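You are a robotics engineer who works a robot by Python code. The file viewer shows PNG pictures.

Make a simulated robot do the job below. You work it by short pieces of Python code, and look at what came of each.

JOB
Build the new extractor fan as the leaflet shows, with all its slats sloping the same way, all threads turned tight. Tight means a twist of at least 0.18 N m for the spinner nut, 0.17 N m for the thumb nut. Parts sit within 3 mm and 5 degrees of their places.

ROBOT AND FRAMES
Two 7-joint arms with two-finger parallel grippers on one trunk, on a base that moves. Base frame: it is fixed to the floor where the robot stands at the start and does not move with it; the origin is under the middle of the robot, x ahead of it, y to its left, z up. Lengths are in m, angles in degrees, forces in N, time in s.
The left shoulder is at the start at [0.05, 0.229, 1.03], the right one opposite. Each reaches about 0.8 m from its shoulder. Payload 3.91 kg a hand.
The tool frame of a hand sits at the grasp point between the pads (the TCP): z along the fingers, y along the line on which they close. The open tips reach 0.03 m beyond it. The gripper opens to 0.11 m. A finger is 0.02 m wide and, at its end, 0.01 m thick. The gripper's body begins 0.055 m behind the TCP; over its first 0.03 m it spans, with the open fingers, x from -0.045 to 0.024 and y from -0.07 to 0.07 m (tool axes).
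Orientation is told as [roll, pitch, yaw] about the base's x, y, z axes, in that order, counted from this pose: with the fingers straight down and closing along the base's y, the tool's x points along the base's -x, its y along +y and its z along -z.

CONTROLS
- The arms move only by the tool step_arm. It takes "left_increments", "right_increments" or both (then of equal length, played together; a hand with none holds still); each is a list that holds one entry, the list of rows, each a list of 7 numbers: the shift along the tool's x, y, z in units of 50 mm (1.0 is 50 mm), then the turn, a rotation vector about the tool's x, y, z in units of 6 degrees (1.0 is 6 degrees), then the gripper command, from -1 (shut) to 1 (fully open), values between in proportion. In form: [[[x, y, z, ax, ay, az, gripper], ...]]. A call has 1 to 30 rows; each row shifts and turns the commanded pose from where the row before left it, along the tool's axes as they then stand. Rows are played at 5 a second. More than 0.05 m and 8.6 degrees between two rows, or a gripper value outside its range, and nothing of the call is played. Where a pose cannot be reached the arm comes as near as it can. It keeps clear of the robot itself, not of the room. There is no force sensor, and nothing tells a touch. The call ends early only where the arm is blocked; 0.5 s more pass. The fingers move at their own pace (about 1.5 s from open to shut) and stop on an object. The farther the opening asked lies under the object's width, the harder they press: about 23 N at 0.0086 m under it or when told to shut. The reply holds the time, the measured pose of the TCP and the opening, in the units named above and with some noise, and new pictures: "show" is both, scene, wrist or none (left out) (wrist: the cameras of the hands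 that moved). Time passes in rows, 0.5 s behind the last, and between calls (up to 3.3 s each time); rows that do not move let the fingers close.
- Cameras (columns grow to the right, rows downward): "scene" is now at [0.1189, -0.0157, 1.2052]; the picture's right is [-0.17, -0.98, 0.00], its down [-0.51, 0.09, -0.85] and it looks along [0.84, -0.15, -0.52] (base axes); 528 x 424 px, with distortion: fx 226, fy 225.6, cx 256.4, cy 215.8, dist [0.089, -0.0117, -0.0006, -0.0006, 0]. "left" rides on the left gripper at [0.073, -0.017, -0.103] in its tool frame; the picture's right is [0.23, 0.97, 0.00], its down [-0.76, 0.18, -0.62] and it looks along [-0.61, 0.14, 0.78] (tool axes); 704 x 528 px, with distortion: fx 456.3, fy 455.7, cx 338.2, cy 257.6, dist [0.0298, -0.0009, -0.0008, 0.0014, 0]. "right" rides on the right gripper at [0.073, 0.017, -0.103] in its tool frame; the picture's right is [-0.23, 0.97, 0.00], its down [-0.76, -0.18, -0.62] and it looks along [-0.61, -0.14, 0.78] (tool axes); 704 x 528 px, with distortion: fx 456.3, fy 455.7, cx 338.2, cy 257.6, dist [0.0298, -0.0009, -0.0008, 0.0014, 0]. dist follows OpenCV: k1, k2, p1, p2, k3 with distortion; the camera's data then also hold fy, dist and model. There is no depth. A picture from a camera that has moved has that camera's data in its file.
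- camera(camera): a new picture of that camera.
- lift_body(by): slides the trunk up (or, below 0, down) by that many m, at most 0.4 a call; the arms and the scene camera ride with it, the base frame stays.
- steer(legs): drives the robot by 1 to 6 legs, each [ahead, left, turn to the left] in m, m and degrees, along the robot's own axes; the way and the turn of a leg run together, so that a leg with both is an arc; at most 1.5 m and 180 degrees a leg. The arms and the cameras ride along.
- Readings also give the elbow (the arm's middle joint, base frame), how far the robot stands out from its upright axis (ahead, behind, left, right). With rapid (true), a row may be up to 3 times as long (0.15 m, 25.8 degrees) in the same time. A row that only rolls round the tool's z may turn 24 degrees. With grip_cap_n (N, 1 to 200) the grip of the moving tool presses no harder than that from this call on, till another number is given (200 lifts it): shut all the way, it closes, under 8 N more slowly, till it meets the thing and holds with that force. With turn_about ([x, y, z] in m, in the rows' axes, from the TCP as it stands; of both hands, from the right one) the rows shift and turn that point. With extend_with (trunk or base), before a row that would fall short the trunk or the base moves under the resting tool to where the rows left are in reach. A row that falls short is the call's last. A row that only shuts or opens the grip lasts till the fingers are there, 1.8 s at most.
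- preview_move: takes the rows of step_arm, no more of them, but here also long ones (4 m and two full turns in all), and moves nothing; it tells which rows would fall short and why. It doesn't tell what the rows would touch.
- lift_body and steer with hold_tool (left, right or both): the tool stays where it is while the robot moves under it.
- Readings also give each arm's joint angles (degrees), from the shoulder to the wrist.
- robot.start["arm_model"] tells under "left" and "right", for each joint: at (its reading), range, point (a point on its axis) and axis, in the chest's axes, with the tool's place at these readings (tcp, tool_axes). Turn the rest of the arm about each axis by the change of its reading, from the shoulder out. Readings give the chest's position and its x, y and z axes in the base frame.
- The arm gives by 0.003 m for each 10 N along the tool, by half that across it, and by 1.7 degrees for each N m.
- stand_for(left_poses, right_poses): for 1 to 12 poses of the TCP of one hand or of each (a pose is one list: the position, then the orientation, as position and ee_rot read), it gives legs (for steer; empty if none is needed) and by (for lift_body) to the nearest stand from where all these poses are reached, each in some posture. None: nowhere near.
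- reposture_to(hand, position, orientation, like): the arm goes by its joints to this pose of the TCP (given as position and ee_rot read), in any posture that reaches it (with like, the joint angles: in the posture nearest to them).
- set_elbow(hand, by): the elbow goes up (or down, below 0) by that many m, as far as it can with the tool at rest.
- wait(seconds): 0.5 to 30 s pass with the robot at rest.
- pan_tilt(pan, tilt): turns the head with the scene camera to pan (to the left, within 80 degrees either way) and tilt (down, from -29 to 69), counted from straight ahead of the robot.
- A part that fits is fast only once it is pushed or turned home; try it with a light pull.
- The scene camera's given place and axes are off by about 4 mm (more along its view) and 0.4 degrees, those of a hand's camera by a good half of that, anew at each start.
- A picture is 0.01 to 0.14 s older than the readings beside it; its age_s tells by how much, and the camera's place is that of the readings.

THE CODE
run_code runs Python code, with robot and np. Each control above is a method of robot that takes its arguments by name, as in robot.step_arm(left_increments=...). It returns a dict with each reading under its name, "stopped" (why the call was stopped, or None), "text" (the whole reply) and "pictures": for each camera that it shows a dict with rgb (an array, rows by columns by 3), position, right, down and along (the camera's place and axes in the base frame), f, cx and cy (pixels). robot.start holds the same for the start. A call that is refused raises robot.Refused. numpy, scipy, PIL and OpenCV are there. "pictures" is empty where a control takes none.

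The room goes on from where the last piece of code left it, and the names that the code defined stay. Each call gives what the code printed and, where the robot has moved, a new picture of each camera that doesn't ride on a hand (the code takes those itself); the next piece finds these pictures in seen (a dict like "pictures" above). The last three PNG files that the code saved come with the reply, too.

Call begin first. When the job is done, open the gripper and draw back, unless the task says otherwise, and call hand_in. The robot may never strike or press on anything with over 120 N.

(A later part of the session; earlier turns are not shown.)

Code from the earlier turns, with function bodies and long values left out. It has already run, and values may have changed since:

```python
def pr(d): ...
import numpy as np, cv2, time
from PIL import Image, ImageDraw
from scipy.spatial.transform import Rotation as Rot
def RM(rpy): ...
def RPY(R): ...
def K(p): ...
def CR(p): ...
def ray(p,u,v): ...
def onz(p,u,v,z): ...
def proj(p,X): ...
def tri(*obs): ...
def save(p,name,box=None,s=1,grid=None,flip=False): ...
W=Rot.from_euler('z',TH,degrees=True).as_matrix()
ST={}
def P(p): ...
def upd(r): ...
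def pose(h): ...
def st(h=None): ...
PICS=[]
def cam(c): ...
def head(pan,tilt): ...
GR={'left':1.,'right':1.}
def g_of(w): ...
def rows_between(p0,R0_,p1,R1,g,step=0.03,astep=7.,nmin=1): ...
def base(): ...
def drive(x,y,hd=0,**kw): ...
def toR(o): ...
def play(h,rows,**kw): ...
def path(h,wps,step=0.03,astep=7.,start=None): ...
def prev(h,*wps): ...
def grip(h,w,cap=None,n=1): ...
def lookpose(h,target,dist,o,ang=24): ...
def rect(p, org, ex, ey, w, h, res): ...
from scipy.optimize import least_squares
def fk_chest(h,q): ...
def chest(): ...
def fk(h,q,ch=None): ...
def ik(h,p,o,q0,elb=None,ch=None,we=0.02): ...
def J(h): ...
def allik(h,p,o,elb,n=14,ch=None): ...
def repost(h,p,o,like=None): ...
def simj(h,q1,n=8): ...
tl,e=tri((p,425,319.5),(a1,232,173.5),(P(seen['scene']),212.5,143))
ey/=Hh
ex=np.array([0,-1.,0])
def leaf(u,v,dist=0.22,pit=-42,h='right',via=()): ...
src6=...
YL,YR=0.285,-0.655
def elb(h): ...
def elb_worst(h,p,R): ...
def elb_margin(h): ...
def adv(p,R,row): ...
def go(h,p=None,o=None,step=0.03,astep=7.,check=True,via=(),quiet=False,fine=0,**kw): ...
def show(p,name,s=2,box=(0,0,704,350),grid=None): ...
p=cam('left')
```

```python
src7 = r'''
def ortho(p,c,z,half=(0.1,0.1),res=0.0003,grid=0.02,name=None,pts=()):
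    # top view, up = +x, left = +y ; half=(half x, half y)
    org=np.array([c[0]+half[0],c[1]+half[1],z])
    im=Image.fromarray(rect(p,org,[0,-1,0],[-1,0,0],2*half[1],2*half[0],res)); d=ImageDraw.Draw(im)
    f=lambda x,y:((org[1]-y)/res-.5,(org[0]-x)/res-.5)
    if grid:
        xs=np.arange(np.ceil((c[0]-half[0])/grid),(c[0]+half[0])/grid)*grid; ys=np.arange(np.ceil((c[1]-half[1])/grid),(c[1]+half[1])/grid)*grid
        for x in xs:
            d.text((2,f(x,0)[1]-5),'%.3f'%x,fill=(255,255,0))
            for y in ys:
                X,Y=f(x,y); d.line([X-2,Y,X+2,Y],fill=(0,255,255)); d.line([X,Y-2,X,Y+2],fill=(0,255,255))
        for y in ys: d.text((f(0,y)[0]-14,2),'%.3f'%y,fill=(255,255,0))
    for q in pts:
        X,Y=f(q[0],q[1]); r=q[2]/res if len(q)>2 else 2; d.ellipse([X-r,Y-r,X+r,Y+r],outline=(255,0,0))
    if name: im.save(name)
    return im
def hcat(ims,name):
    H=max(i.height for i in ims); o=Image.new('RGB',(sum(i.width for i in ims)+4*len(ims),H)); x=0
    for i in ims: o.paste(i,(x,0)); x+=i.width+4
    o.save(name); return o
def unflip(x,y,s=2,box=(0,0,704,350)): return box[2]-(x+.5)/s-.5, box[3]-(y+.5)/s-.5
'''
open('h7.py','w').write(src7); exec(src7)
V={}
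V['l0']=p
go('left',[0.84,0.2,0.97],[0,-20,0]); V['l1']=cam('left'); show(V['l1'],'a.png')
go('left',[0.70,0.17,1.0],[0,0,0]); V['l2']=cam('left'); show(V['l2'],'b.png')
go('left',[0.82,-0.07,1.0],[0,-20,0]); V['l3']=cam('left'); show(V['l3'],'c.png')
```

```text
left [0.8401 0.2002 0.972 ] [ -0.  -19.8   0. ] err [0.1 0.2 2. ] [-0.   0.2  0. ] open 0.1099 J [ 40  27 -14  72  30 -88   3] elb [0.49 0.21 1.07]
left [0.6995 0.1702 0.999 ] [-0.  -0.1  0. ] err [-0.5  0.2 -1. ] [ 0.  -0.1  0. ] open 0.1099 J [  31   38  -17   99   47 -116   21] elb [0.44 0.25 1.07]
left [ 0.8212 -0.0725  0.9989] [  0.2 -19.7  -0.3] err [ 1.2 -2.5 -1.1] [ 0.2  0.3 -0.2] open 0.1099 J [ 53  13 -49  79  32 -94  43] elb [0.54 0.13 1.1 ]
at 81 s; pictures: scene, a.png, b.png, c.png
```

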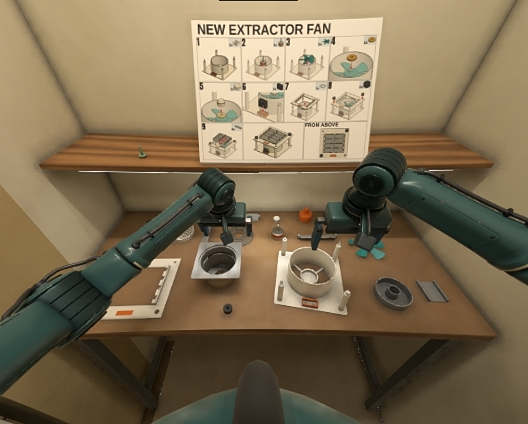

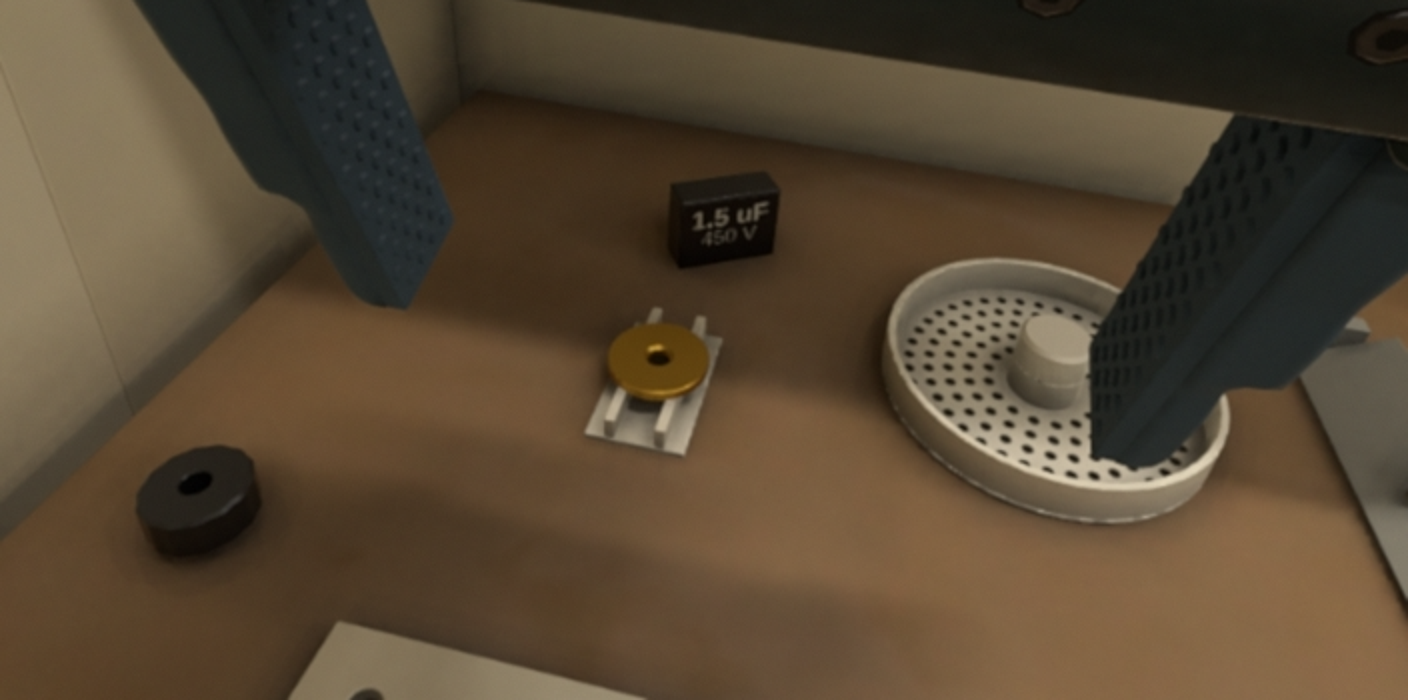

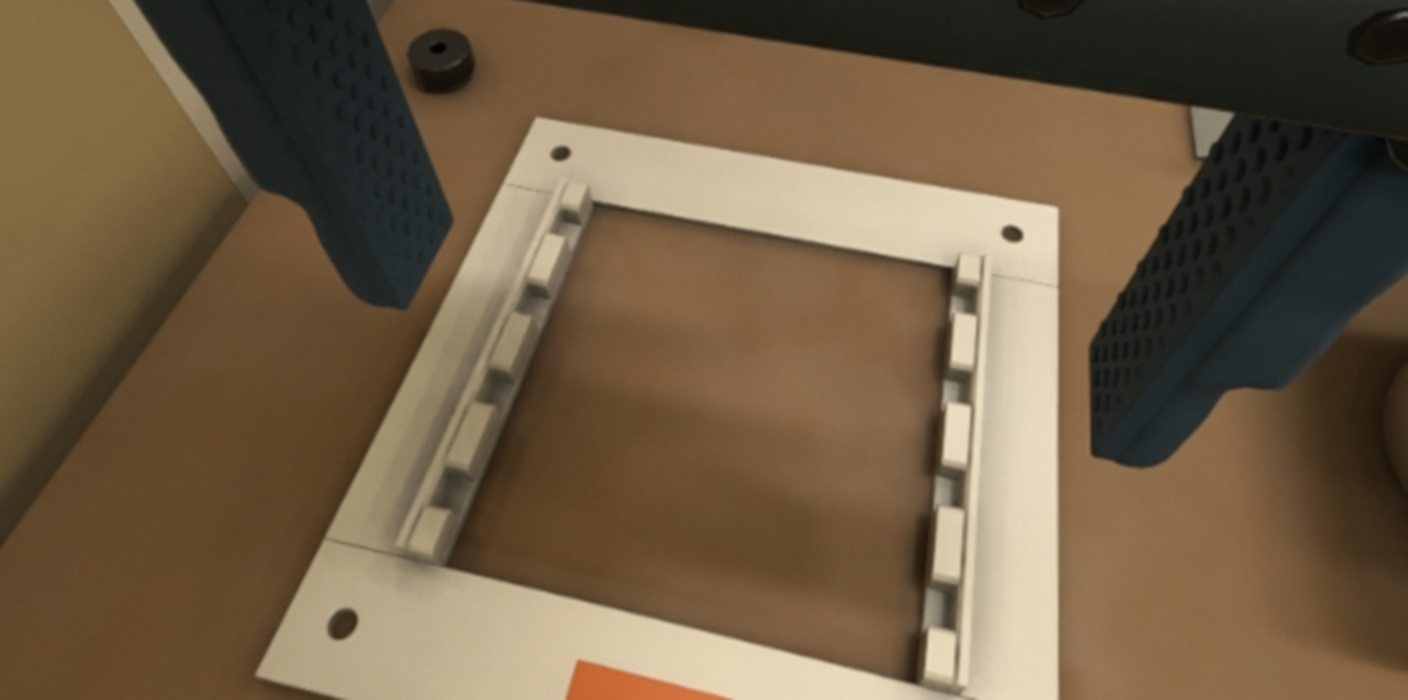

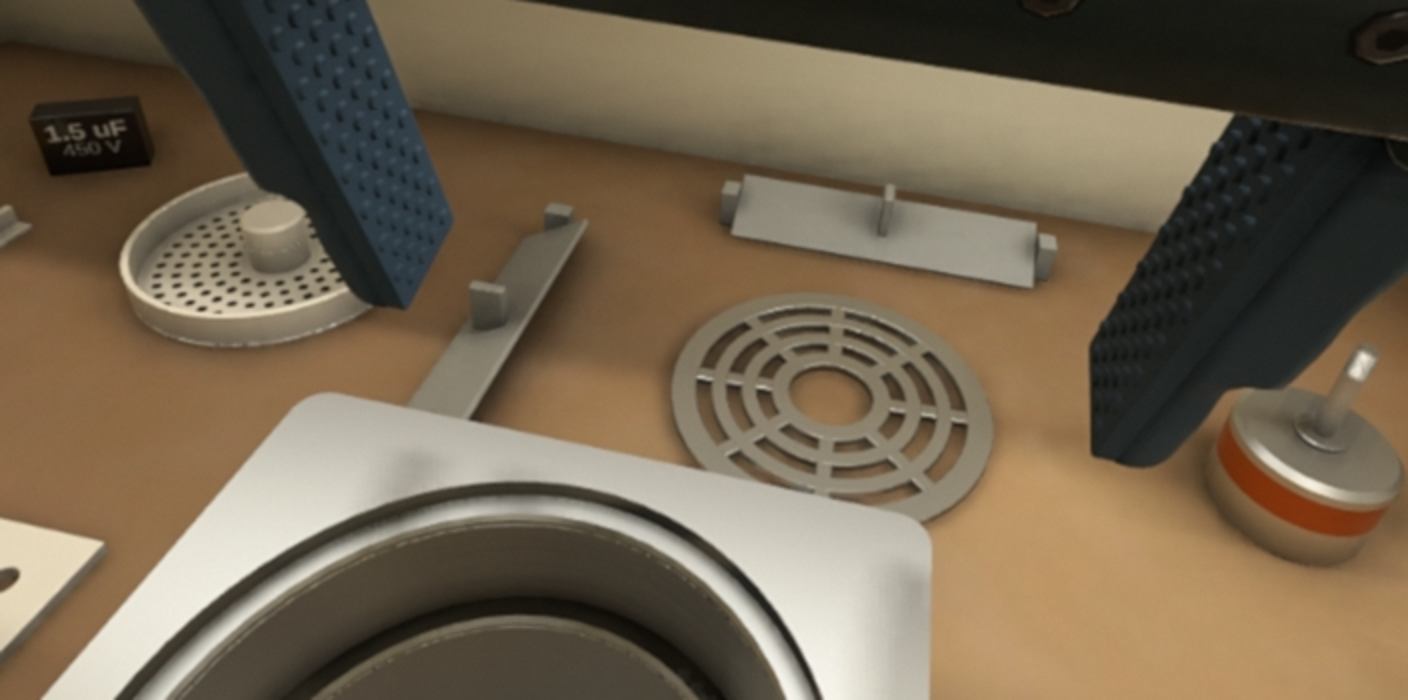

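```python
go('left',[0.66,0.08,1.02],[0,-15,0])
go('right',[0.83,-0.25,1.0],[0,-20,0]); V['r1']=cam('right'); show(V['r1'],'a.png')
go('right',[0.83,-0.5,0.99],[0,-20,0]); V['r2']=cam('right'); show(V['r2'],'b.png')
go('right',[0.70,-0.35,1.04],[0,0,0]); V['r3']=cam('right'); show(V['r3'],'c.png')
```

```text
left [0.6603 0.0805 1.0194] [ -0.1 -15.4   0.2] err [ 0.3  0.5 -0.6] [-0.1 -0.4  0.2] open 0.1099 J [  22   31  -18  123   35 -115   34] elb [0.41 0.22 1.03]
right [ 0.8295 -0.2492  1.0022] [ -0.1 -20.1   0.1] err [-0.5  0.8  2.2] [-0.1 -0.1  0.1] open 0.1098 J [ 63  18 -64  77  45 -86  50] elb [ 0.56 -0.47  1.14]
right [ 0.8292 -0.5007  0.9877] [  0.1 -20.    0.1] err [-0.8 -0.7 -2.3] [0.1 0.  0.1] open 0.1098 J [ 56  47 -55  78  58 -75  24] elb [ 0.48 -0.6   1.16]
right [ 0.7003 -0.3495  1.0411] [-0.1 -0.1 -0.1] err [0.3 0.5 1.1] [-0.1 -0.1 -0.1] open 0.1098 J [  63   40  -62  102   71 -103   55] elb [ 0.51 -0.58  1.17]
at 92 s; pictures: scene, a.png, b.png, c.png
```

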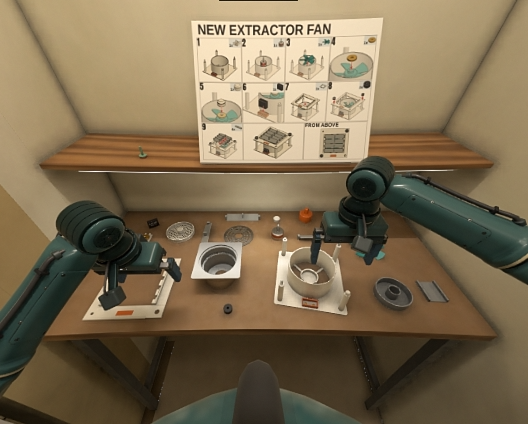

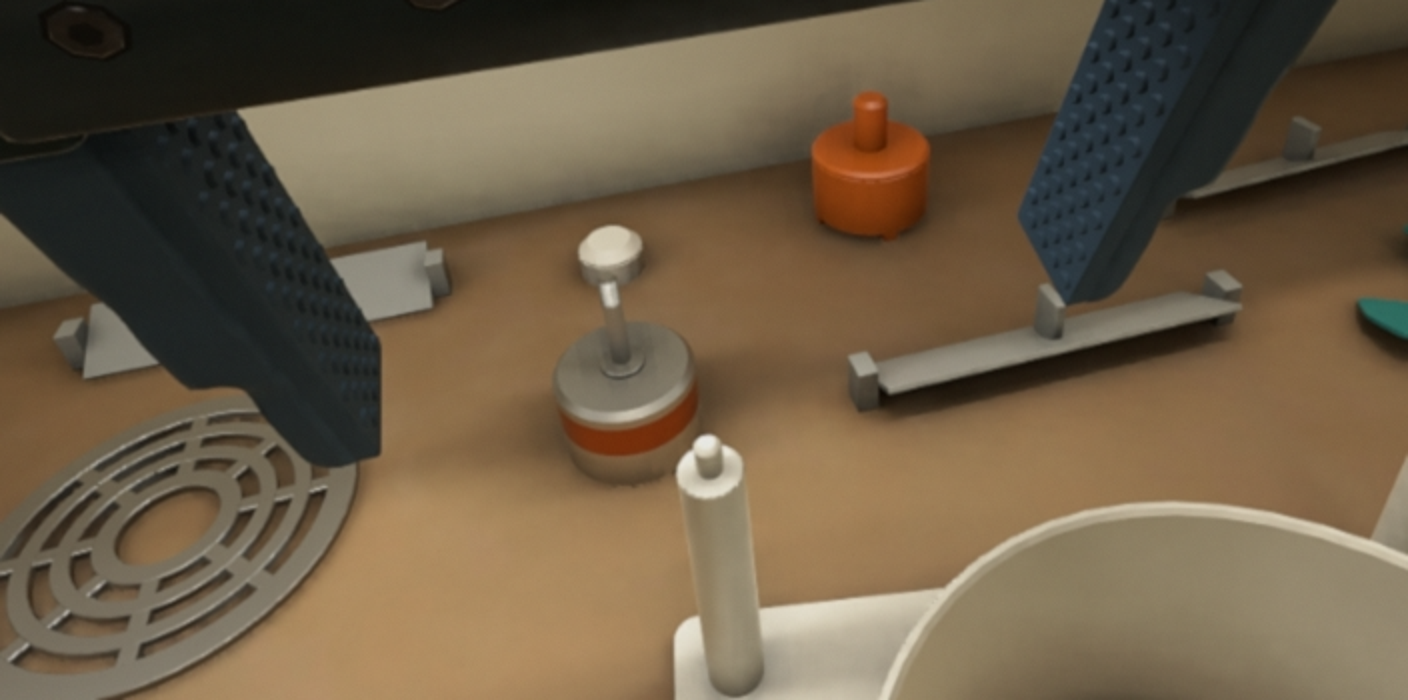

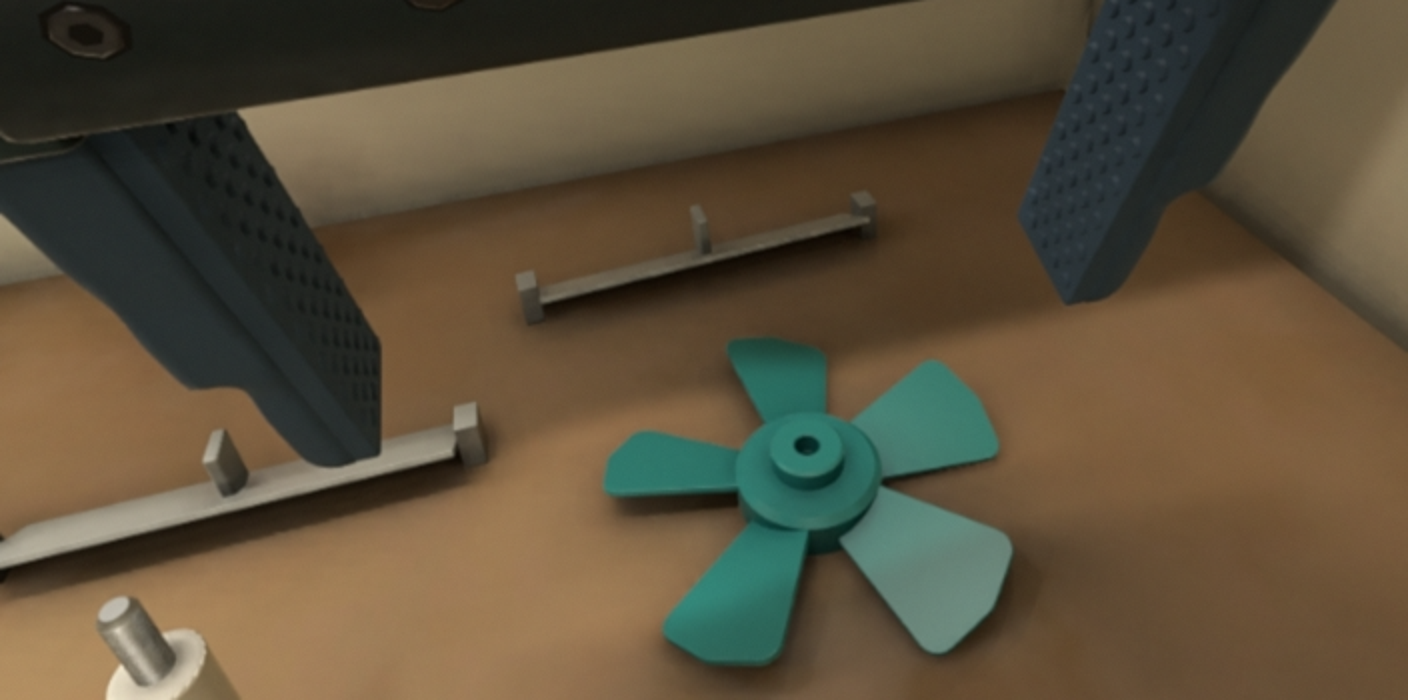

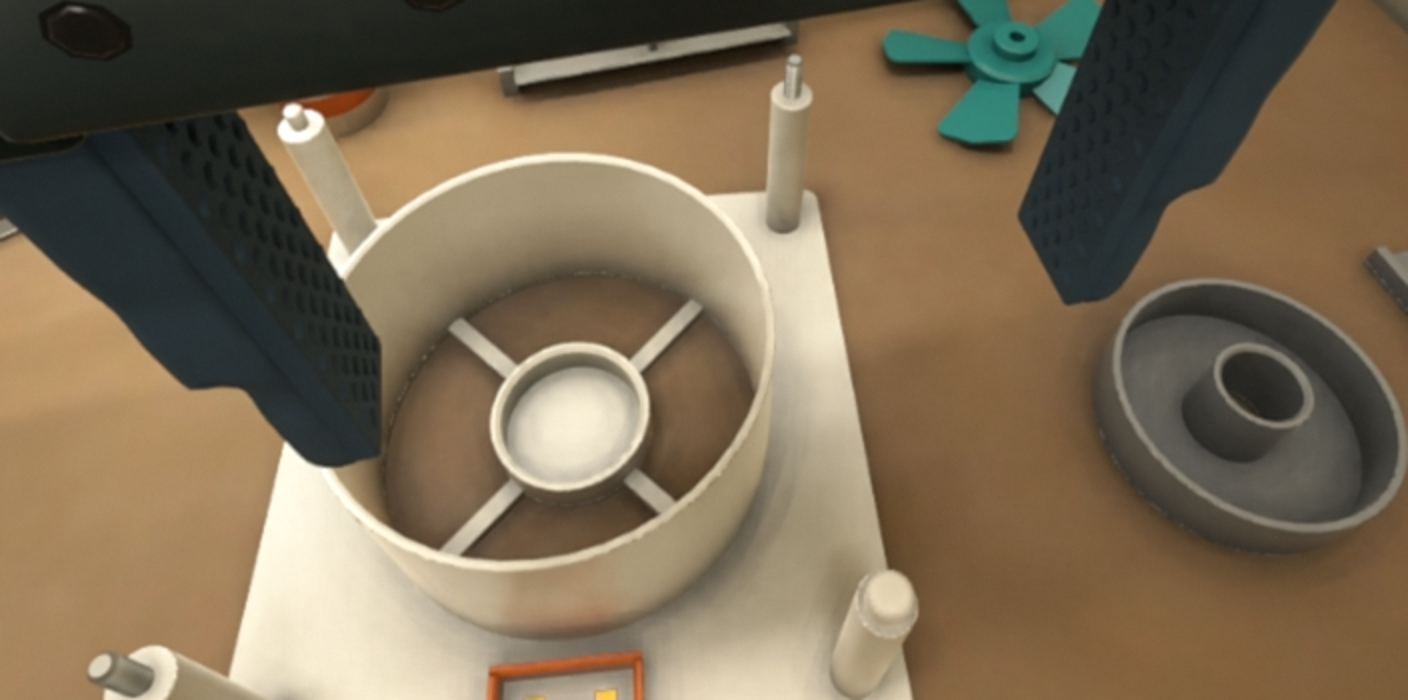

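```python
nrm=np.cross(ex,ey); nrm*=np.sign(-nrm[0])
def calpose(h,u,v,dist,pit,yaw,spin):
    tg=tl+ex*u+ey*v
    R=RM([0,pit,yaw]); a=np.radians(24); d=R@np.array([-np.sin(a),0,np.cos(a)])
    R=Rot.from_rotvec(d*np.radians(spin)).as_matrix()@R
    t,R=lookpose(h,tg,dist,R)
    pts=[t+R@np.array(x) for x in [(0,.065,.03),(0,-.065,.03),(.1,0,-.09),(-.045,.07,-.055),(-.045,-.07,-.055)]]
    cl=min((q-tl)@nrm for q in pts); low=min(q[2] for q in pts if q[0]>0.83) if any(q[0]>0.83 for q in pts) else 9
    assert cl>0.05 and low>1.21,(cl,low)
    return t,R
CAL={'left':[],'right':[]}
go('right',[0.74,-0.34,1.26],[0,-45,0])
for args in [(0.27,0.15,0.26,-50,0,0),(0.27,0.15,0.26,-50,0,45),(0.27,0.15,0.26,-50,0,90),(0.27,0.15,0.24,-45,25,20),(0.27,0.15,0.3,-70,10,-20),(0.27,0.15,0.26,-50,10,-55),(0.27,0.15,0.26,-50,10,-100),(0.27,0.17,0.24,-35,0,0),(0.3,0.15,0.23,-55,-12,0)]:
    try:
        t,R=calpose('right',*args); go('right',t,R); upd(robot.wait(seconds=0.6)); CAL['right'].append(cam('right'))
    except (RuntimeError,AssertionError) as e: print(args,str(e)[:150])
hcat([save(p,None,box=(0,0,704,350),s=0.5) for p in CAL['right'][:4]],'a.png');
```

```text
right [ 0.7413 -0.3392  1.2584] [ -0.1 -44.6  -0.1] err [ 1.3  0.8 -1.6] [-0.1  0.4 -0.2] open 0.1098 J [  80   43  -53  119   54 -102   60] elb [ 0.53 -0.59  1.24]
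right [ 0.8331 -0.2914  1.3549] [  0.2 -49.8   0.3] err [ 1.7 -1.5  2.2] [0.1 0.2 0.5] open 0.1098 J [ 94  26 -57  91  50 -97  50] elb [ 0.57 -0.51  1.3 ]
right [ 0.8281 -0.3067  1.3467] [ 52.8 -30.4 -48.8] err [-1.2  0.6  0.9] [ 0.5 -0.3  0.2] open 0.1098 J [ 79  31 -39 100  51 -86  82] elb [ 0.56 -0.54  1.23]
right [ 0.8233 -0.316   1.3292] [ 75.3   6.6 -66.9] err [-1.3 -1.3  0.3] [ 0.1  0.1 -0.1] open 0.1098 J [ 58  30 -25 111  41 -71 116] elb [ 0.53 -0.54  1.14]
right [ 0.8696 -0.338   1.3551] [ 24.6 -41.1   1.1] err [1.3 1.8 0.3] [-0.3 -0.1  0.3] open 0.1098 J [ 88  30 -42  74  71 -88  25] elb [ 0.57 -0.53  1.28]
right [ 0.7785 -0.3113  1.3012] [-47.3 -62.7  52.2] err [-0.8  1.  -1.1] [ 0.3 -0.4 -0.1] open 0.1098 J [ 78  42 -59 123  26 -88  43] elb [ 0.53 -0.58  1.23]
right [ 0.8258 -0.2938  1.3431] [-58.8 -22.8  64.8] err [-1.  -1.9  0.5] [-0.2  0.1  0.4] open 0.1098 J [ 98  28 -70  99  39 -97   5] elb [ 0.57 -0.52  1.32]
right [ 0.8211 -0.2873  1.3237] [-79.3  15.5  78.8] err [-0.   1.4 -1.1] [-0.2 -0.2 -0. ] open 0.1098 J [103  31 -89 108  23 -93 -19] elb [ 0.56 -0.53  1.34]
right [ 0.86   -0.2889  1.3552] [  0.3 -34.8  -0.2] err [0.7 1.  0.4] [ 0.2  0.2 -0. ] open 0.1098 J [  95   14  -48   68   49 -106   37] elb [ 0.59 -0.45  1.31]
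right [ 0.8573 -0.3     1.3366] [  0.2 -55.3 -12.2] err [-0.8 -0.9  0.6] [ 0.  -0.3 -0. ] open 0.1098 J [  88   21  -55   89   32 -101   55] elb [ 0.59 -0.49  1.28]
at 117 s; pictures: scene, a.png
```

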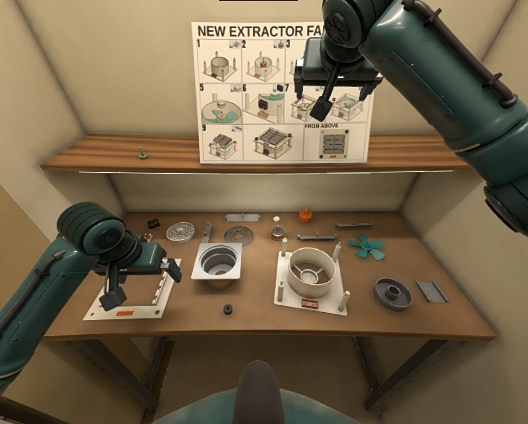

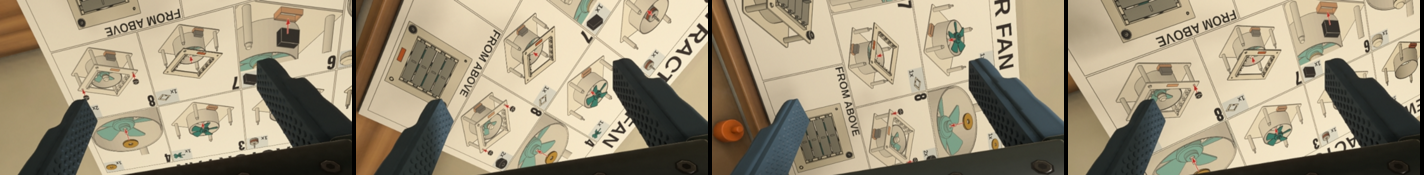

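```python
go('right',[0.68,-0.42,1.05],[0,-15,0],via=[([0.76,-0.34,1.27],[0,-45,0])])
upd(robot.set_elbow(hand='right',by=-0.1))
drive(0.24,-0.21,0); st()
go('left',[0.74,-0.06,1.26],[0,-45,0])
for args in [(0.16,0.15,0.26,-50,0,0),(0.16,0.15,0.26,-50,0,-45),(0.16,0.15,0.26,-50,0,-90),(0.16,0.15,0.24,-45,-25,-20),(0.16,0.15,0.3,-70,-10,20),(0.16,0.15,0.26,-50,-10,55),(0.16,0.15,0.26,-50,-10,100),(0.16,0.17,0.24,-35,0,0),(0.13,0.15,0.23,-55,12,0)]:
    try:
        t,R=calpose('left',*args); go('left',t,R); upd(robot.wait(seconds=0.6)); CAL['left'].append(cam('left'))
    except (RuntimeError,AssertionError) as e: print(args,str(e)[:150])
go('left',[0.66,0.03,1.02],[0,-15,0],via=[([0.76,-0.06,1.27],[0,-45,0])])
```

```text
right [ 0.679  -0.4208  1.05  ] [ -0.2 -15.2  -0.2] err [-1.  -0.8  0. ] [-0.2 -0.2 -0.3] open 0.1098 J [  41   52  -38  119   57 -101   47] elb [ 0.43 -0.63  1.13]
left [0.6579 0.0287 1.0196] [  0.  -15.4   0.1] open 0.1099 J [21.7, 31.7, -18.0, 123.0, 35.6, -114.5, 34.1] elb [0.407 0.177 1.031]
right [ 0.6802 -0.4725  1.05  ] [ -0.2 -15.3  -0.3] open 0.1098 J [29.5, 36.6, -19.3, 119.1, 43.3, -114.5, 35.0] elb [ 0.43  -0.62   1.063]
base [ 0.2431 -0.2098] 0.0 chest z 1.2744 out [0.468, 0.295, 0.455, 0.481]
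left [ 0.741  -0.0597  1.2606] [ -0.  -44.9   0.1] err [1.  0.3 0.6] [-0.   0.1  0.1] open 0.1099 J [  82   38  -56  118   53 -104   64] elb [0.55 0.2  1.25]
left [ 0.8309 -0.1794  1.3514] [  0.4 -50.1  -0.2] err [-0.5  0.5 -1.3] [ 0.3 -0.1  0.1] open 0.1099 J [ 97  11 -61  82  45 -99  56] elb [0.6  0.06 1.32]
left [ 0.8288 -0.1611  1.3467] [-52.4 -30.1  48.6] err [-0.6  1.2  0.9] [-0.5  0.2 -0.2] open 0.1099 J [ 81  17 -45  95  42 -88  89] elb [0.59 0.1  1.24]
left [ 0.8245 -0.1568  1.3292] [-75.3   6.2  66.9] err [ 0.  -1.8  0.3] [ 0.2 -0.1  0.1] open 0.1099 J [ 63  17 -34 107  27 -75 124] elb [0.57 0.1  1.15]
left [ 0.8695 -0.1295  1.355 ] [-25.3 -41.1  -0.7] err [1.2 0.4 0.2] [-0.2 -0.1 -0.3] open 0.1099 J [ 91  20 -47  72  67 -85  34] elb [0.59 0.11 1.29]
left [ 0.7784 -0.1572  1.3023] [ 47.2 -62.4 -52.1] err [-0.9  0.2 -0. ] [-0.1 -0.2  0.1] open 0.1099 J [ 89  25 -71 115  25 -94  52] elb [0.58 0.13 1.27]
left [ 0.8262 -0.178   1.3418] [ 59.3 -22.7 -64.7] err [-0.7 -0.2 -0.8] [ 0.5 -0.2 -0.1] open 0.1099 J [104  12 -78  88  41 -98  14] elb [0.59 0.07 1.35]
left [ 0.8214 -0.1811  1.3239] [ 79.   15.7 -78.8] err [ 0.3 -0.2 -0.9] [0.3 0.1 0.1] open 0.1099 J [110  13 -97  97  30 -95 -10] elb [0.58 0.07 1.38]
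left [ 0.86   -0.179   1.3548] [ -0.4 -34.7   0.1] err [ 0.8  0.8 -0. ] [-0.3  0.3 -0.1] open 0.1099 J [ 101    3  -56   57   52 -101   44] elb [0.59 0.01 1.34]
left [ 0.8589 -0.1715  1.3346] [ -0.8 -55.5  12.3] err [ 0.8 -0.9 -1.4] [-0.3 -0.6 -0.4] open 0.1099 J [ 95   8 -64  78  34 -99  64] elb [0.6  0.05 1.31]
left [0.6566 0.032  1.0221] [  0.2 -14.7   0.2] err [-3.4  2.   2.1] [0.2 0.3 0.3] open 0.1099 J [ 52  59 -59 123  60 -90  58] elb [0.44 0.28 1.17]
at 156 s; pictures: scene
```

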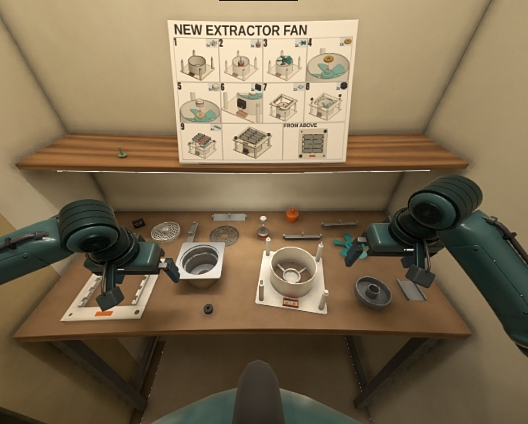

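```python
upd(robot.set_elbow(hand='left',by=-0.1))
ims=CAL['left']+CAL['right']
def gmask(h):
    mx=np.max([p['rgb'].mean(2) for p in CAL[h]],0); m=(mx>125).astype(np.uint8)*255
    m=cv2.morphologyEx(m,cv2.MORPH_CLOSE,np.ones((7,7),np.uint8)); return cv2.erode(m,np.ones((13,13),np.uint8))
MK={h:gmask(h) for h in CAL}
res=0.0004; sift=cv2.SIFT_create(contrastThreshold=0.03)
RI=[];RMk=[]
for p in ims:
    g=cv2.cvtColor(rect(p,tl,ex,ey,0.42,0.295,res),cv2.COLOR_RGB2GRAY)
    q=dict(p); q['rgb']=MK[p['cam']]; m=rect(q,tl,ex,ey,0.42,0.295,res)>200
    RI.append(g); RMk.append(cv2.erode(m.astype(np.uint8),np.ones((31,31),np.uint8)))
def bp(g):
    g=g.astype(np.float32); a=cv2.GaussianBlur(g,(0,0),1.5); b=cv2.GaussianBlur(g,(0,0),8); return np.clip(128+200*(a-b)/(b+10),0,255).astype(np.uint8)
BP=[bp(g) for g in RI]
M=[]
def toimg(p,xy): return proj(p,tl+(xy[:,:1]+.5)*res*ex+(xy[:,1:]+.5)*res*ey)
for i in range(len(ims)):
    c=cv2.goodFeaturesToTrack(BP[i],120,0.1,15,mask=RMk[i],blockSize=9)
    for j in range(i+1,len(ims)):
        n,s,e=cv2.calcOpticalFlowPyrLK(BP[i],BP[j],c,None,winSize=(25,25),maxLevel=2)
        b,s2,e=cv2.calcOpticalFlowPyrLK(BP[j],BP[i],n,None,winSize=(25,25),maxLevel=2)
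        a_=c[:,0];n=n[:,0]
        ok=(s[:,0]>0)&(s2[:,0]>0)&(np.linalg.norm(b[:,0]-a_,axis=1)<0.3)
        ni=np.clip(n.round().astype(int),0,[BP[j].shape[1]-1,BP[j].shape[0]-1]); ok&=RMk[j][ni[:,1],ni[:,0]]>0
        if ok.sum()<12: continue
        H,inl=cv2.findHomography(a_[ok],n[ok],cv2.RANSAC,0.7); inl=inl[:,0]>0
        if inl.sum()<12: continue
        M.append((i,j,toimg(ims[i],a_[ok][inl][:40]),toimg(ims[j],n[ok][inl][:40])))
print(len(M))
def nrmz(p,uv): 
    x=cv2.undistortPointsIter(np.array(uv,float).reshape(-1,1,2),K(p),np.array(p['dist'],float),None,None,(3,50,1e-9))[:,0]; return np.c_[x,np.ones(len(x))]
MM=[(i,j,nrmz(ims[i],a),nrmz(ims[j],b)) for i,j,a,b in M]
def corr(p,x):
    C=CR(p); u,s,vt=np.linalg.svd(C); C=u@vt
    return p['position']+C@x[:3]*1e-3, C@Rot.from_rotvec(np.radians(x[3:6])).as_matrix()
def resid(x,per=False):
    n=nrm+x[12]*0.01*ex+x[13]*0.01*ey; o=tl+0.21*ex+0.15*ey+x[14]*1e-3*nrm
    cs=[corr(p,x[:6] if p['cam']=='left' else x[6:12]) for p in ims]; out=[]
    for i,j,a,b in MM:
        X=[]
        for k,d in((i,a),(j,b)):
            c,C=cs[k]; D=d@C.T; X.append(c+D*(((o-c)@n)/(D@n))[:,None])
        e=(X[0]-X[1])*1000; out.append(np.c_[e@ex,e@ey].ravel())
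    return out if per else np.concatenate(out)
print('rms0',resid(np.zeros(15)).std())
s=least_squares(resid,np.zeros(15),loss='soft_l1',f_scale=0.3); print(s.x.round(2),resid(s.x).std())
XC={'left':s.x[:6],'right':s.x[6:12]}
o=resid(s.x,True)
for k in range(len(ims)):
    e=np.concatenate([(r_.reshape(-1,2)*(1 if m[0]==k else -1)) for r_,m in zip(o,MM) if k in m[:2]]); print(k,e.mean(0).round(2),e.std(0).round(2))
for h in CAL:
    p=CAL[h][0]; c,C=corr(p,XC[h]); t,R=p['tcp']; print(h,R.T@(p['position']-t),R.T@(c-t))
```

```text
145
rms0 2.27491179569661
[ 1.74  2.5  -2.45  0.31 -0.16  0.6   1.34 -0.69 -0.81 -0.05 -0.44  0.64
  0.26 -3.65 -5.84] 0.9047999751558419
0 [-0.89  0.22] [0.56 0.74]
1 [0.18 0.45] [0.55 0.76]
2 [-0.14 -1.01] [0.57 0.68]
3 [-0.08  0.38] [0.62 0.7 ]
4 [ 0.35 -0.54] [0.6  0.82]
5 [ 0.25 -0.41] [0.61 0.77]
6 [-0.58  0.34] [0.54 0.66]
7 [-0.4  -0.84] [0.58 0.69]
8 [1.1  0.55] [0.57 0.85]
9 [ 0.52 -0.35] [0.54 0.73]
10 [ 0.57 -1.26] [0.51 0.7 ]
11 [-0.67  0.89] [0.48 0.71]
12 [-0.33  0.86] [0.57 0.76]
13 [-0.55  0.06] [0.61 0.79]
14 [0.47 1.43] [0.53 0.62]
15 [-0.04 -0.19] [0.55 0.81]
16 [ 0.81 -0.75] [0.53 0.69]
17 [-0.63 -0.2 ] [0.68 0.75]
left [ 0.0723 -0.0157 -0.1037] [ 0.0723 -0.014  -0.1072]
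right [ 0.0751  0.0166 -0.1044] [ 0.0758  0.0181 -0.1046]
at 157 s; pictures: scene
```

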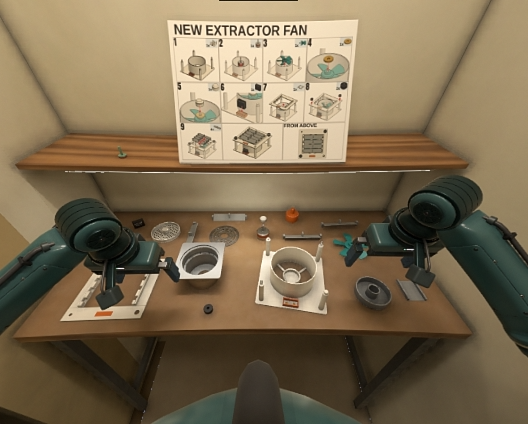

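```python
for h in CAL:
    C0=None
    for p in [q for q in PICS if q['cam']==h]:
        t,R=p['tcp']; Cc=R.T@CR(p)
        if C0 is None: C0=Cc
        print(h,p['id'],(R.T@(p['position']-t)*1000).round(1),np.degrees(Rot.from_matrix(Cc@C0.T).as_rotvec()).round(2), p['age_s'])
```

```text
left 1 [  72.4  -17.4 -103.7] [-0.  0. -0.] 0.086
left 2 [  71.9  -16.2 -102.6] [ 0.05 -0.    0.29] 0.072
left 3 [  73.9  -17.6 -104.6] [0.09 0.02 0.02] 0.077
left 4 [  71.3  -16.3 -103. ] [-0.11  0.07  0.08] 0.081
left 5 [  72.2  -17.8 -103.7] [0.15 0.07 0.06] 0.087
left 12 [  73.   -18.1 -104.9] [-0.14  0.02  0.12] 0.084
left 14 [  71.7  -17.9 -103.2] [-0.12  0.    0.12] 0.102
left 15 [  74.1  -18.4 -104.3] [ 0.01 -0.02 -0.11] 0.078
left 16 [  71.5  -17.9 -103.4] [-0.12  0.05 -0.09] 0.098
left 29 [  72.3  -15.7 -103.7] [-0.08  0.09  0.05] 0.096
left 30 [  74.2  -18.3 -101.7] [ 0.02 -0.08  0.05] 0.088
left 31 [  73.1  -18.5 -102.3] [0.05 0.04 0.04] 0.081
left 32 [  74.   -17.5 -103.2] [ 0.08 -0.06  0.09] 0.078
left 33 [  70.4  -17.1 -103.8] [0.03 0.02 0.06] 0.087
left 34 [  72.8  -16.7 -103.6] [-0.   -0.08  0.23] 0.079
left 35 [  73.7  -16.4 -103.5] [-0.03  0.04  0.13] 0.089
left 36 [  72.6  -16.9 -104.1] [-0.03  0.05 -0.01] 0.089
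left 37 [  72.2  -17.  -104. ] [-0.02  0.04  0.1 ] 0.079
right 6 [  74.3   16.9 -102.4] [ 0.  0. -0.] 0.085
right 7 [  73.4   15.8 -104.1] [-0.    0.14  0.04] 0.09
right 8 [  74.1   15.3 -104.4] [0.12 0.2  0.15] 0.093
right 9 [  75.    15.  -102.1] [0.07 0.07 0.07] 0.093
right 17 [  74.6   16.9 -101.9] [ 0.01  0.05 -0.05] 0.1
right 18 [  73.2   17.2 -103.2] [ 0.06 -0.01 -0.  ] 0.075
right 19 [  75.4   17.2 -101.7] [0.04 0.02 0.05] 0.083
right 20 [  75.1   16.6 -104.4] [ 0.02 -0.   -0.01] 0.099
right 21 [  73.1   16.5 -103.7] [0.06 0.06 0.  ] 0.075
right 22 [  74.7   15.7 -102.5] [0.   0.03 0.11] 0.068
right 23 [  74.6   17.3 -103.7] [0.1 0.2 0.1] 0.081
right 24 [  73.7   16.3 -105.6] [-0.02  0.09  0.02] 0.091
right 25 [  73.4   18.4 -103.6] [0.02 0.23 0.01] 0.1
right 26 [  74.3   16.6 -103.5] [0.21 0.03 0.05] 0.093
right 27 [  72.9   15.6 -103.9] [0.2  0.23 0.13] 0.076
right 28 [  73.    16.8 -101.8] [ 0.01  0.12 -0.01] 0.099
at 157 s; pictures: none, as the robot has not moved
```

```python
def orth(C): u,s,vt=np.linalg.svd(C); return u@vt
HE0={}
for h in CAL:
    L=[q for q in PICS if q['cam']==h]
    HE0[h]=(np.mean([p['tcp'][1].T@(p['position']-p['tcp'][0]) for p in L],0),orth(np.mean([p['tcp'][1].T@CR(p) for p in L],0)))
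    print(h,HE0[h])
def mixpose(p,al,be):
    t,R=p['tcp']; c0,C0=HE0[p['cam']]
    c1,C1=t+R@c0,R@C0; c2,C2=p['position'],orth(CR(p))
    return c1*al+c2*(1-al), orth(C1*be+C2*(1-be))
def fit(al,be):
    global corr
    for p in ims: p['mix']=mixpose(p,al,be)
    def corr(p,x):
        c,C=p['mix']; return c+C@x[:3]*1e-3, C@Rot.from_rotvec(np.radians(x[3:6])).as_matrix()
    s=least_squares(resid,np.zeros(15),loss='soft_l1',f_scale=0.3); print(al,be,s.x.round(2),resid(s.x).std().round(3)); return s
for al,be in [(0,0),(1,1),(.5,.5),(1,0),(0,1)]: s=fit(al,be)
```

```text
left (array([ 0.0726, -0.0173, -0.1035]), array([[ 0.2274, -0.7618, -0.6065],
       [ 0.9738,  0.1776,  0.1421],
       [-0.0005, -0.6229,  0.7823]]))
right (array([ 0.074 ,  0.0165, -0.1033]), array([[-0.2275, -0.7612, -0.6073],
       [ 0.9738, -0.1779, -0.1418],
       [-0.0001, -0.6236,  0.7817]]))
0 0 [ 1.74  2.5  -2.45  0.31 -0.16  0.6   1.34 -0.69 -0.81 -0.05 -0.44  0.64
  0.26 -3.65 -5.84] 0.905
1 1 [ 3.11 -1.26 -0.45 -0.16 -0.25  0.01  0.59 -1.22  0.08 -0.13 -0.19  0.32
  0.51 -4.13 -8.27] 0.773
0.5 0.5 [ 2.35  0.48 -1.65  0.05 -0.18  0.29  0.79 -0.9  -0.46 -0.09 -0.29  0.49
  0.46 -3.89 -6.95] 0.592
1 0 [ 3.27 -1.66 -0.8  -0.24 -0.21 -0.1   1.26 -1.29 -0.06 -0.18 -0.29  0.25
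  0.27 -4.2  -7.91] 0.882
0 1 [ 1.87  2.77 -2.43  0.34 -0.25  0.74  0.52 -0.33 -1.06  0.03 -0.36  0.76
  0.52 -3.5  -6.01] 0.879
at 157 s; pictures: none, as the robot has not moved
```

```python
drive(0.30,-0.14,0)
go('right',[0.72,-0.35,1.03],[0,0,0]); upd(robot.wait(seconds=1))
T=[cam('right')]
for d in [(1,0,0),(-1,0,0),(0,1,0),(0,-1,0),(0,0,-1),(0,0,0.4),(0.1,0,0),(0,0.1,0)]:
    d=np.array(d)*0.6
    play('right',[[*d,0,0,0,1]]); play('right',[[*(-d),0,0,0,1]]); upd(robot.wait(seconds=0.5)); T.append(cam('right'))
g0=cv2.cvtColor(T[0]['rgb'],cv2.COLOR_RGB2GRAY); c=cv2.goodFeaturesToTrack(g0,40,0.05,10,mask=MK['right'],blockSize=9)
for p in T:
    g=cv2.cvtColor(p['rgb'],cv2.COLOR_RGB2GRAY); n,s_,e=cv2.calcOpticalFlowPyrLK(g0,g,c,None,winSize=(25,25))
    X=onz(T[0],380,150,0.88)
    print('tcp',((p['tcp'][0]-T[0]['tcp'][0])*1e3).round(1),RPY(p['tcp'][1]).round(1),'cam',((p['position']-T[0]['position'])*1e3).round(1),'flow px',np.median((n-c)[:,0],0).round(2),'pred',(proj(p,X)-proj(T[0],X)).round(2))
```

```text
right [ 0.7214 -0.3509  1.0295] [-0.4 -0.2  0. ] err [ 1.4 -0.9 -0.5] [-0.4 -0.2 -0. ] open 0.1098 J [  43   38  -40  111   59 -116   50] elb [ 0.53 -0.55  1.1 ]
tcp [0. 0. 0.] [ 0.1 -0.2  0. ] cam [0. 0. 0.] flow px [0. 0.] pred [0. 0.]
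tcp [-1.2  0.2 -1.2] [ 0.1 -0.1 -0.1] cam [0.1 0.7 0.5] flow px [-0.37  0.53] pred [-1.25 -0.44]
tcp [-0.6 -0.6  0.7] [ 0.1 -0.1 -0.1] cam [ 1.3 -2.1  0.3] flow px [-0.89 -0.4 ] pred [ 3.15 -2.74]
tcp [-1.5 -0.   0.7] [ 0.1 -0.1 -0.1] cam [ 1.4 -1.6  0.2] flow px [-1.19 -0.48] pred [ 2.43 -2.7 ]
tcp [-1.9  0.9 -1.2] [ 0.1 -0.1 -0.1] cam [-0.3 -0.7  1.3] flow px [-1.33  0.96] pred [ 0.95 -1.12]
tcp [-1.3  0.   0. ] [ 0.1 -0.1 -0.1] cam [ 0.8 -1.4 -1.1] flow px [0.84 0.03] pred [ 1.93 -0.73]
tcp [-1.9  0.4  0.8] [ 0.1 -0.1 -0.1] cam [ 0.8 -0.8 -0.2] flow px [-0.26  0.34] pred [ 1.1  -1.57]
tcp [-0.8  0.6 -0.9] [ 0.1 -0.1 -0.1] cam [ 1.3 -0.7 -0.3] flow px [-0.73 -0.11] pred [ 0.68 -2.19]
tcp [-1.5  0.3 -0.8] [ 0.1 -0.1 -0.1] cam [ 1.2 -0.9 -0.3] flow px [-0.33  0.13] pred [ 1.09 -2.08]
at 175 s; pictures: scene
```

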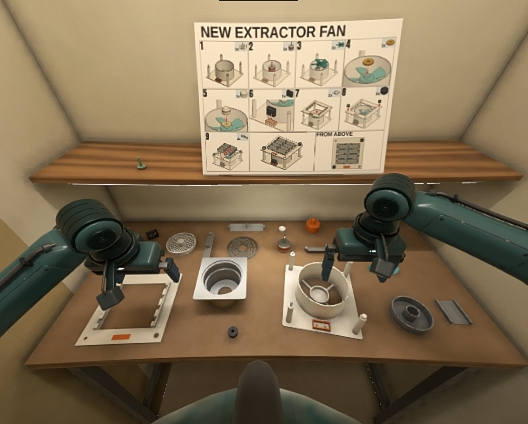

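```python
src8 = r'''
CMD={}; VAR={}; CONTACT={'left':False,'right':False}
def orth(C): u,s,vt=np.linalg.svd(C); return u@vt
def sync(h=None):
    for a in ([h] if h else ['left','right']):
        p,R=pose(a); CMD[a]=(p.copy(),R.copy()); VAR[a]=[0.6,0.04]
def kal(h,pm,Rm=None):
    p,R=CMD[h]
    if np.linalg.norm(pm-p)>0.004: print('!! big residual',h,((pm-p)*1e3).round(1)); return
    k=VAR[h][0]/(VAR[h][0]+0.6); VAR[h][0]*=(1-k); p=p+k*(pm-p)
    if Rm is not None:
        k=VAR[h][1]/(VAR[h][1]+0.04); VAR[h][1]*=(1-k); R=Rot.from_rotvec(k*Rot.from_matrix(Rm@R.T).as_rotvec()).as_matrix()@R
    CMD[h]=(p,R)
def res(h):
    p,R=CMD[h]; q,Q=pose(h); return (q-p)*1e3,np.degrees(Rot.from_matrix(Q@R.T).as_rotvec())
def play(h,rows,settle=0,**kw):
    r=None; rows=list(rows)+[[0,0,0,0,0,0,rows[-1][6]]]*settle; moved=0; ok=True
    for i in range(0,len(rows),30):
        ch=[[float(x) for x in r_] for r_ in rows[i:i+30]]
        r=upd(robot.step_arm(**{h+'_increments':[ch]},show='none',**kw))
        if r.get('stopped') or 'short' in r['text']:
            print(r['text'][:600]); sync(h); ok=False; break
        p,R=CMD[h]
        for row in ch: p,R=adv(p,R,row); moved+=np.linalg.norm(row[:3])*0.05+np.linalg.norm(row[3:6])*0.01
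        CMD[h]=(p,R)
    if ok and not CONTACT[h]:
        VAR[h][0]+=moved*0.15; VAR[h][1]+=moved*0.02
        if moved>0.008 and settle>=2: kal(h,*pose(h))
    r['ok']=ok
    return r
def path(h,wps,step=0.03,astep=7.,start=None):
    p,R=start if start is not None else CMD[h]; rows=[]
    for w in wps:
        p1=p if w[0] is None else np.array(w[0],float); R1=R if len(w)<2 or w[1] is None else toR(w[1])
        rows+=rows_between(p,R,p1,R1,GR[h],step,astep); p,R=p1,R1
    return rows,p,R
def go(h,p=None,o=None,step=0.03,astep=7.,check=True,via=(),quiet=False,settle=3,**kw):
    wps=list(via)+[(p,o)]
    rows,p1,R1=path(h,wps,step,astep)
    if check:
        r2=rows if len(rows)<=30 else path(h,wps,step=0.15,astep=30)[0]
        t=robot.preview_move(**{h+'_increments':[r2]})['text']
        if 'every row is in reach' not in t: raise RuntimeError('preview: '+t)
    a,A=CMD[h]; wm=[]
    for row in rows: a,A=adv(a,A,row); wm.append(elb_worst(h,a,A))
    if min(wm)>0 or (np.linalg.norm(p1-CMD[h][0])<0.04 and elb_margin(h)>0.025 and len(via)==0 and Rot.from_matrix(R1@CMD[h][1].T).magnitude()<0.15): r=play(h,rows,settle=settle,**kw)
    else:
        i=0
        while i<len(rows):
            m=elb_margin(h)
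            if m<0.03:
                upd(robot.set_elbow(hand=h,by=-0.06)); m=elb_margin(h); VAR[h][0]+=0.3
                if m<0.0: raise RuntimeError('elbow near wall %s'%elb(h))
            n=1 if m<0.06 else (2 if m<0.12 else 3)
            r=play(h,rows[i:i+n],settle=(settle if i+n>=len(rows) else 0),**kw); i+=n
            if not r['ok']: break
    e,ea=res(h)
    if not quiet: print(h,CMD[h][0],RPY(CMD[h][1]).round(1),'res',e.round(1),ea.round(1),'open',ST[h+'_opening'],'J',np.round(ST[h+'_joint angles']).astype(int),'elb',elb(h).round(2))
    if not r['ok']: raise RuntimeError('move stopped')
    return r
def rel(h,d,**kw): return go(h,CMD[h][0]+np.array(d),None,**kw)
def setcam(p):
    t,R=p['est']; c0,C0=HE[p['cam']]; C=R@C0
    p['position']=t+R@c0; p['right'],p['down'],p['along']=C.T
def cam(c):
    r=upd(robot.camera(camera=c)); p=P(r['pictures'][c]); p['cam']=c
    if c!='scene':
        p['tcp']=pose(c); p['open']=ST[c+'_opening']; p['raw']=(p['position'].copy(),orth(CR(p)))
        R2=p['raw'][1]@HE0[c][1].T; t2=p['raw'][0]-R2@HE0[c][0]; p['tcp2']=(t2,R2)
        Rm=orth(p['tcp'][1]*0.6+R2*0.4); tm=(p['tcp'][0]+t2)/2
        if CONTACT[c]: p['est']=(tm,Rm)
        else:
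            last=[q for q in PICS if q['cam']==c and 'tcp2' in q]
            if not last or np.linalg.norm(last[-1]['tcp2'][0]-t2)>0.001: kal(c,t2)
            p['est']=(CMD[c][0]*0.7+tm*0.3,orth(Rm*0.75+CMD[c][1]*0.25))
        p['cmd']=CMD[c]; setcam(p)
    p['id']=len(PICS); PICS.append(p); return p
_drive=drive
def drive(x,y,hd=0,**kw):
    r=_drive(x,y,hd,**kw); upd(robot.wait(seconds=1)); sync(); print('base',base(),'out',ST['stands out']); return r
'''
open('h8.py','w').write(src8); exec(src8)
s=fit(.55,.6); XC={'left':s.x[:6],'right':s.x[6:12]}
HE={h:(HE0[h][0]+HE0[h][1]@XC[h][:3]*1e-3,HE0[h][1]@Rot.from_rotvec(np.radians(XC[h][3:])).as_matrix()) for h in CAL}
print(HE)
for p in PICS:
    if p['cam']!='scene':
        p['raw']=(p['position'].copy(),orth(CR(p))); c=p['cam']; R2=p['raw'][1]@HE0[c][1].T; t2=p['raw'][0]-R2@HE0[c][0]
        p['est']=((p['tcp'][0]+t2)/2,orth(p['tcp'][1]*.6+R2*.4)); setcam(p)
sync()
HC=np.array([0.765,-0.35,0.88]); HV=[]
for yaw,z in [(0,1.02),(45,1.02),(90,1.0),(-45,1.02),(-90,1.0),(0,1.0)]:
    R=RM([0,0,yaw]); t=HC+R@np.array([0.028,0,0]); t[2]=z
    go('right',t,R,astep=8); HV.append(cam('right'))
hcat([show(HV[0],None,s=1),show(HV[2],None,s=1)],'a.png');hcat([show(HV[4],None,s=1),show(HV[5],None,s=1)],'b.png');
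```

```text
0.55 0.6 [ 2.42  0.34 -1.52  0.03 -0.18  0.26  0.72 -0.94 -0.37 -0.09 -0.28  0.48
  0.47 -3.95 -7.1 ] 0.583
{'left': (array([ 0.0738, -0.0151, -0.1049]), array([[ 0.222 , -0.7633, -0.6068],
       [ 0.9751,  0.1732,  0.1388],
       [-0.0009, -0.6225,  0.7827]])), 'right': (array([ 0.0748,  0.0174, -0.103 ]), array([[-0.2368, -0.7584, -0.6073],
       [ 0.9716, -0.1857, -0.1468],
       [-0.0015, -0.6248,  0.7808]]))}
right [ 0.7373 -0.35    1.0208] [ 0.1 -0.1 -0.1] res [0.3 0.  0.7] [ 0. -0. -0.] open 0.1098 J [  60   46  -63  107   71 -100   54] elb [ 0.55 -0.58  1.17]
right [ 0.7453 -0.3695  1.0201] [-0.   0.  45.1] res [0.2 0.9 0.4] [-0.1 -0.   0.2] open 0.1098 J [ 63  49 -67 105  74 -96   6] elb [ 0.54 -0.59  1.18]
right [ 0.7649 -0.378   0.9999] [ 0.1  0.1 90. ] res [-0.2  0.2 -0.4] [-0.1  0.2 -0. ] open 0.1098 J [ 64  48 -71  99  73 -93 -42] elb [ 0.55 -0.59  1.18]
right [ 0.7453 -0.3301  1.0204] [ -0.   -0.  -44.9] res [0.6 0.5 1.8] [-0.1 -0.   0.1] open 0.1098 J [  58   40  -60  104   68 -103  100] elb [ 0.56 -0.56  1.15]
right [ 0.7652 -0.322   1.0001] [  0.   0. -90.] res [ 0.9 -0.1  0.7] [ 0.  -0.   0.1] open 0.1098 J [  54   36  -56   98   62 -103  140] elb [ 0.56 -0.54  1.13]
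right [ 0.7369 -0.3498  0.9999] [ 0.1 -0.1 -0. ] res [-0.3  1.2 -0.4] [ 0.1 -0.2 -0.1] open 0.1098 J [ 58  46 -64 106  69 -97  54] elb [ 0.54 -0.58  1.16]
at 189 s; pictures: scene, a.png, b.png
```

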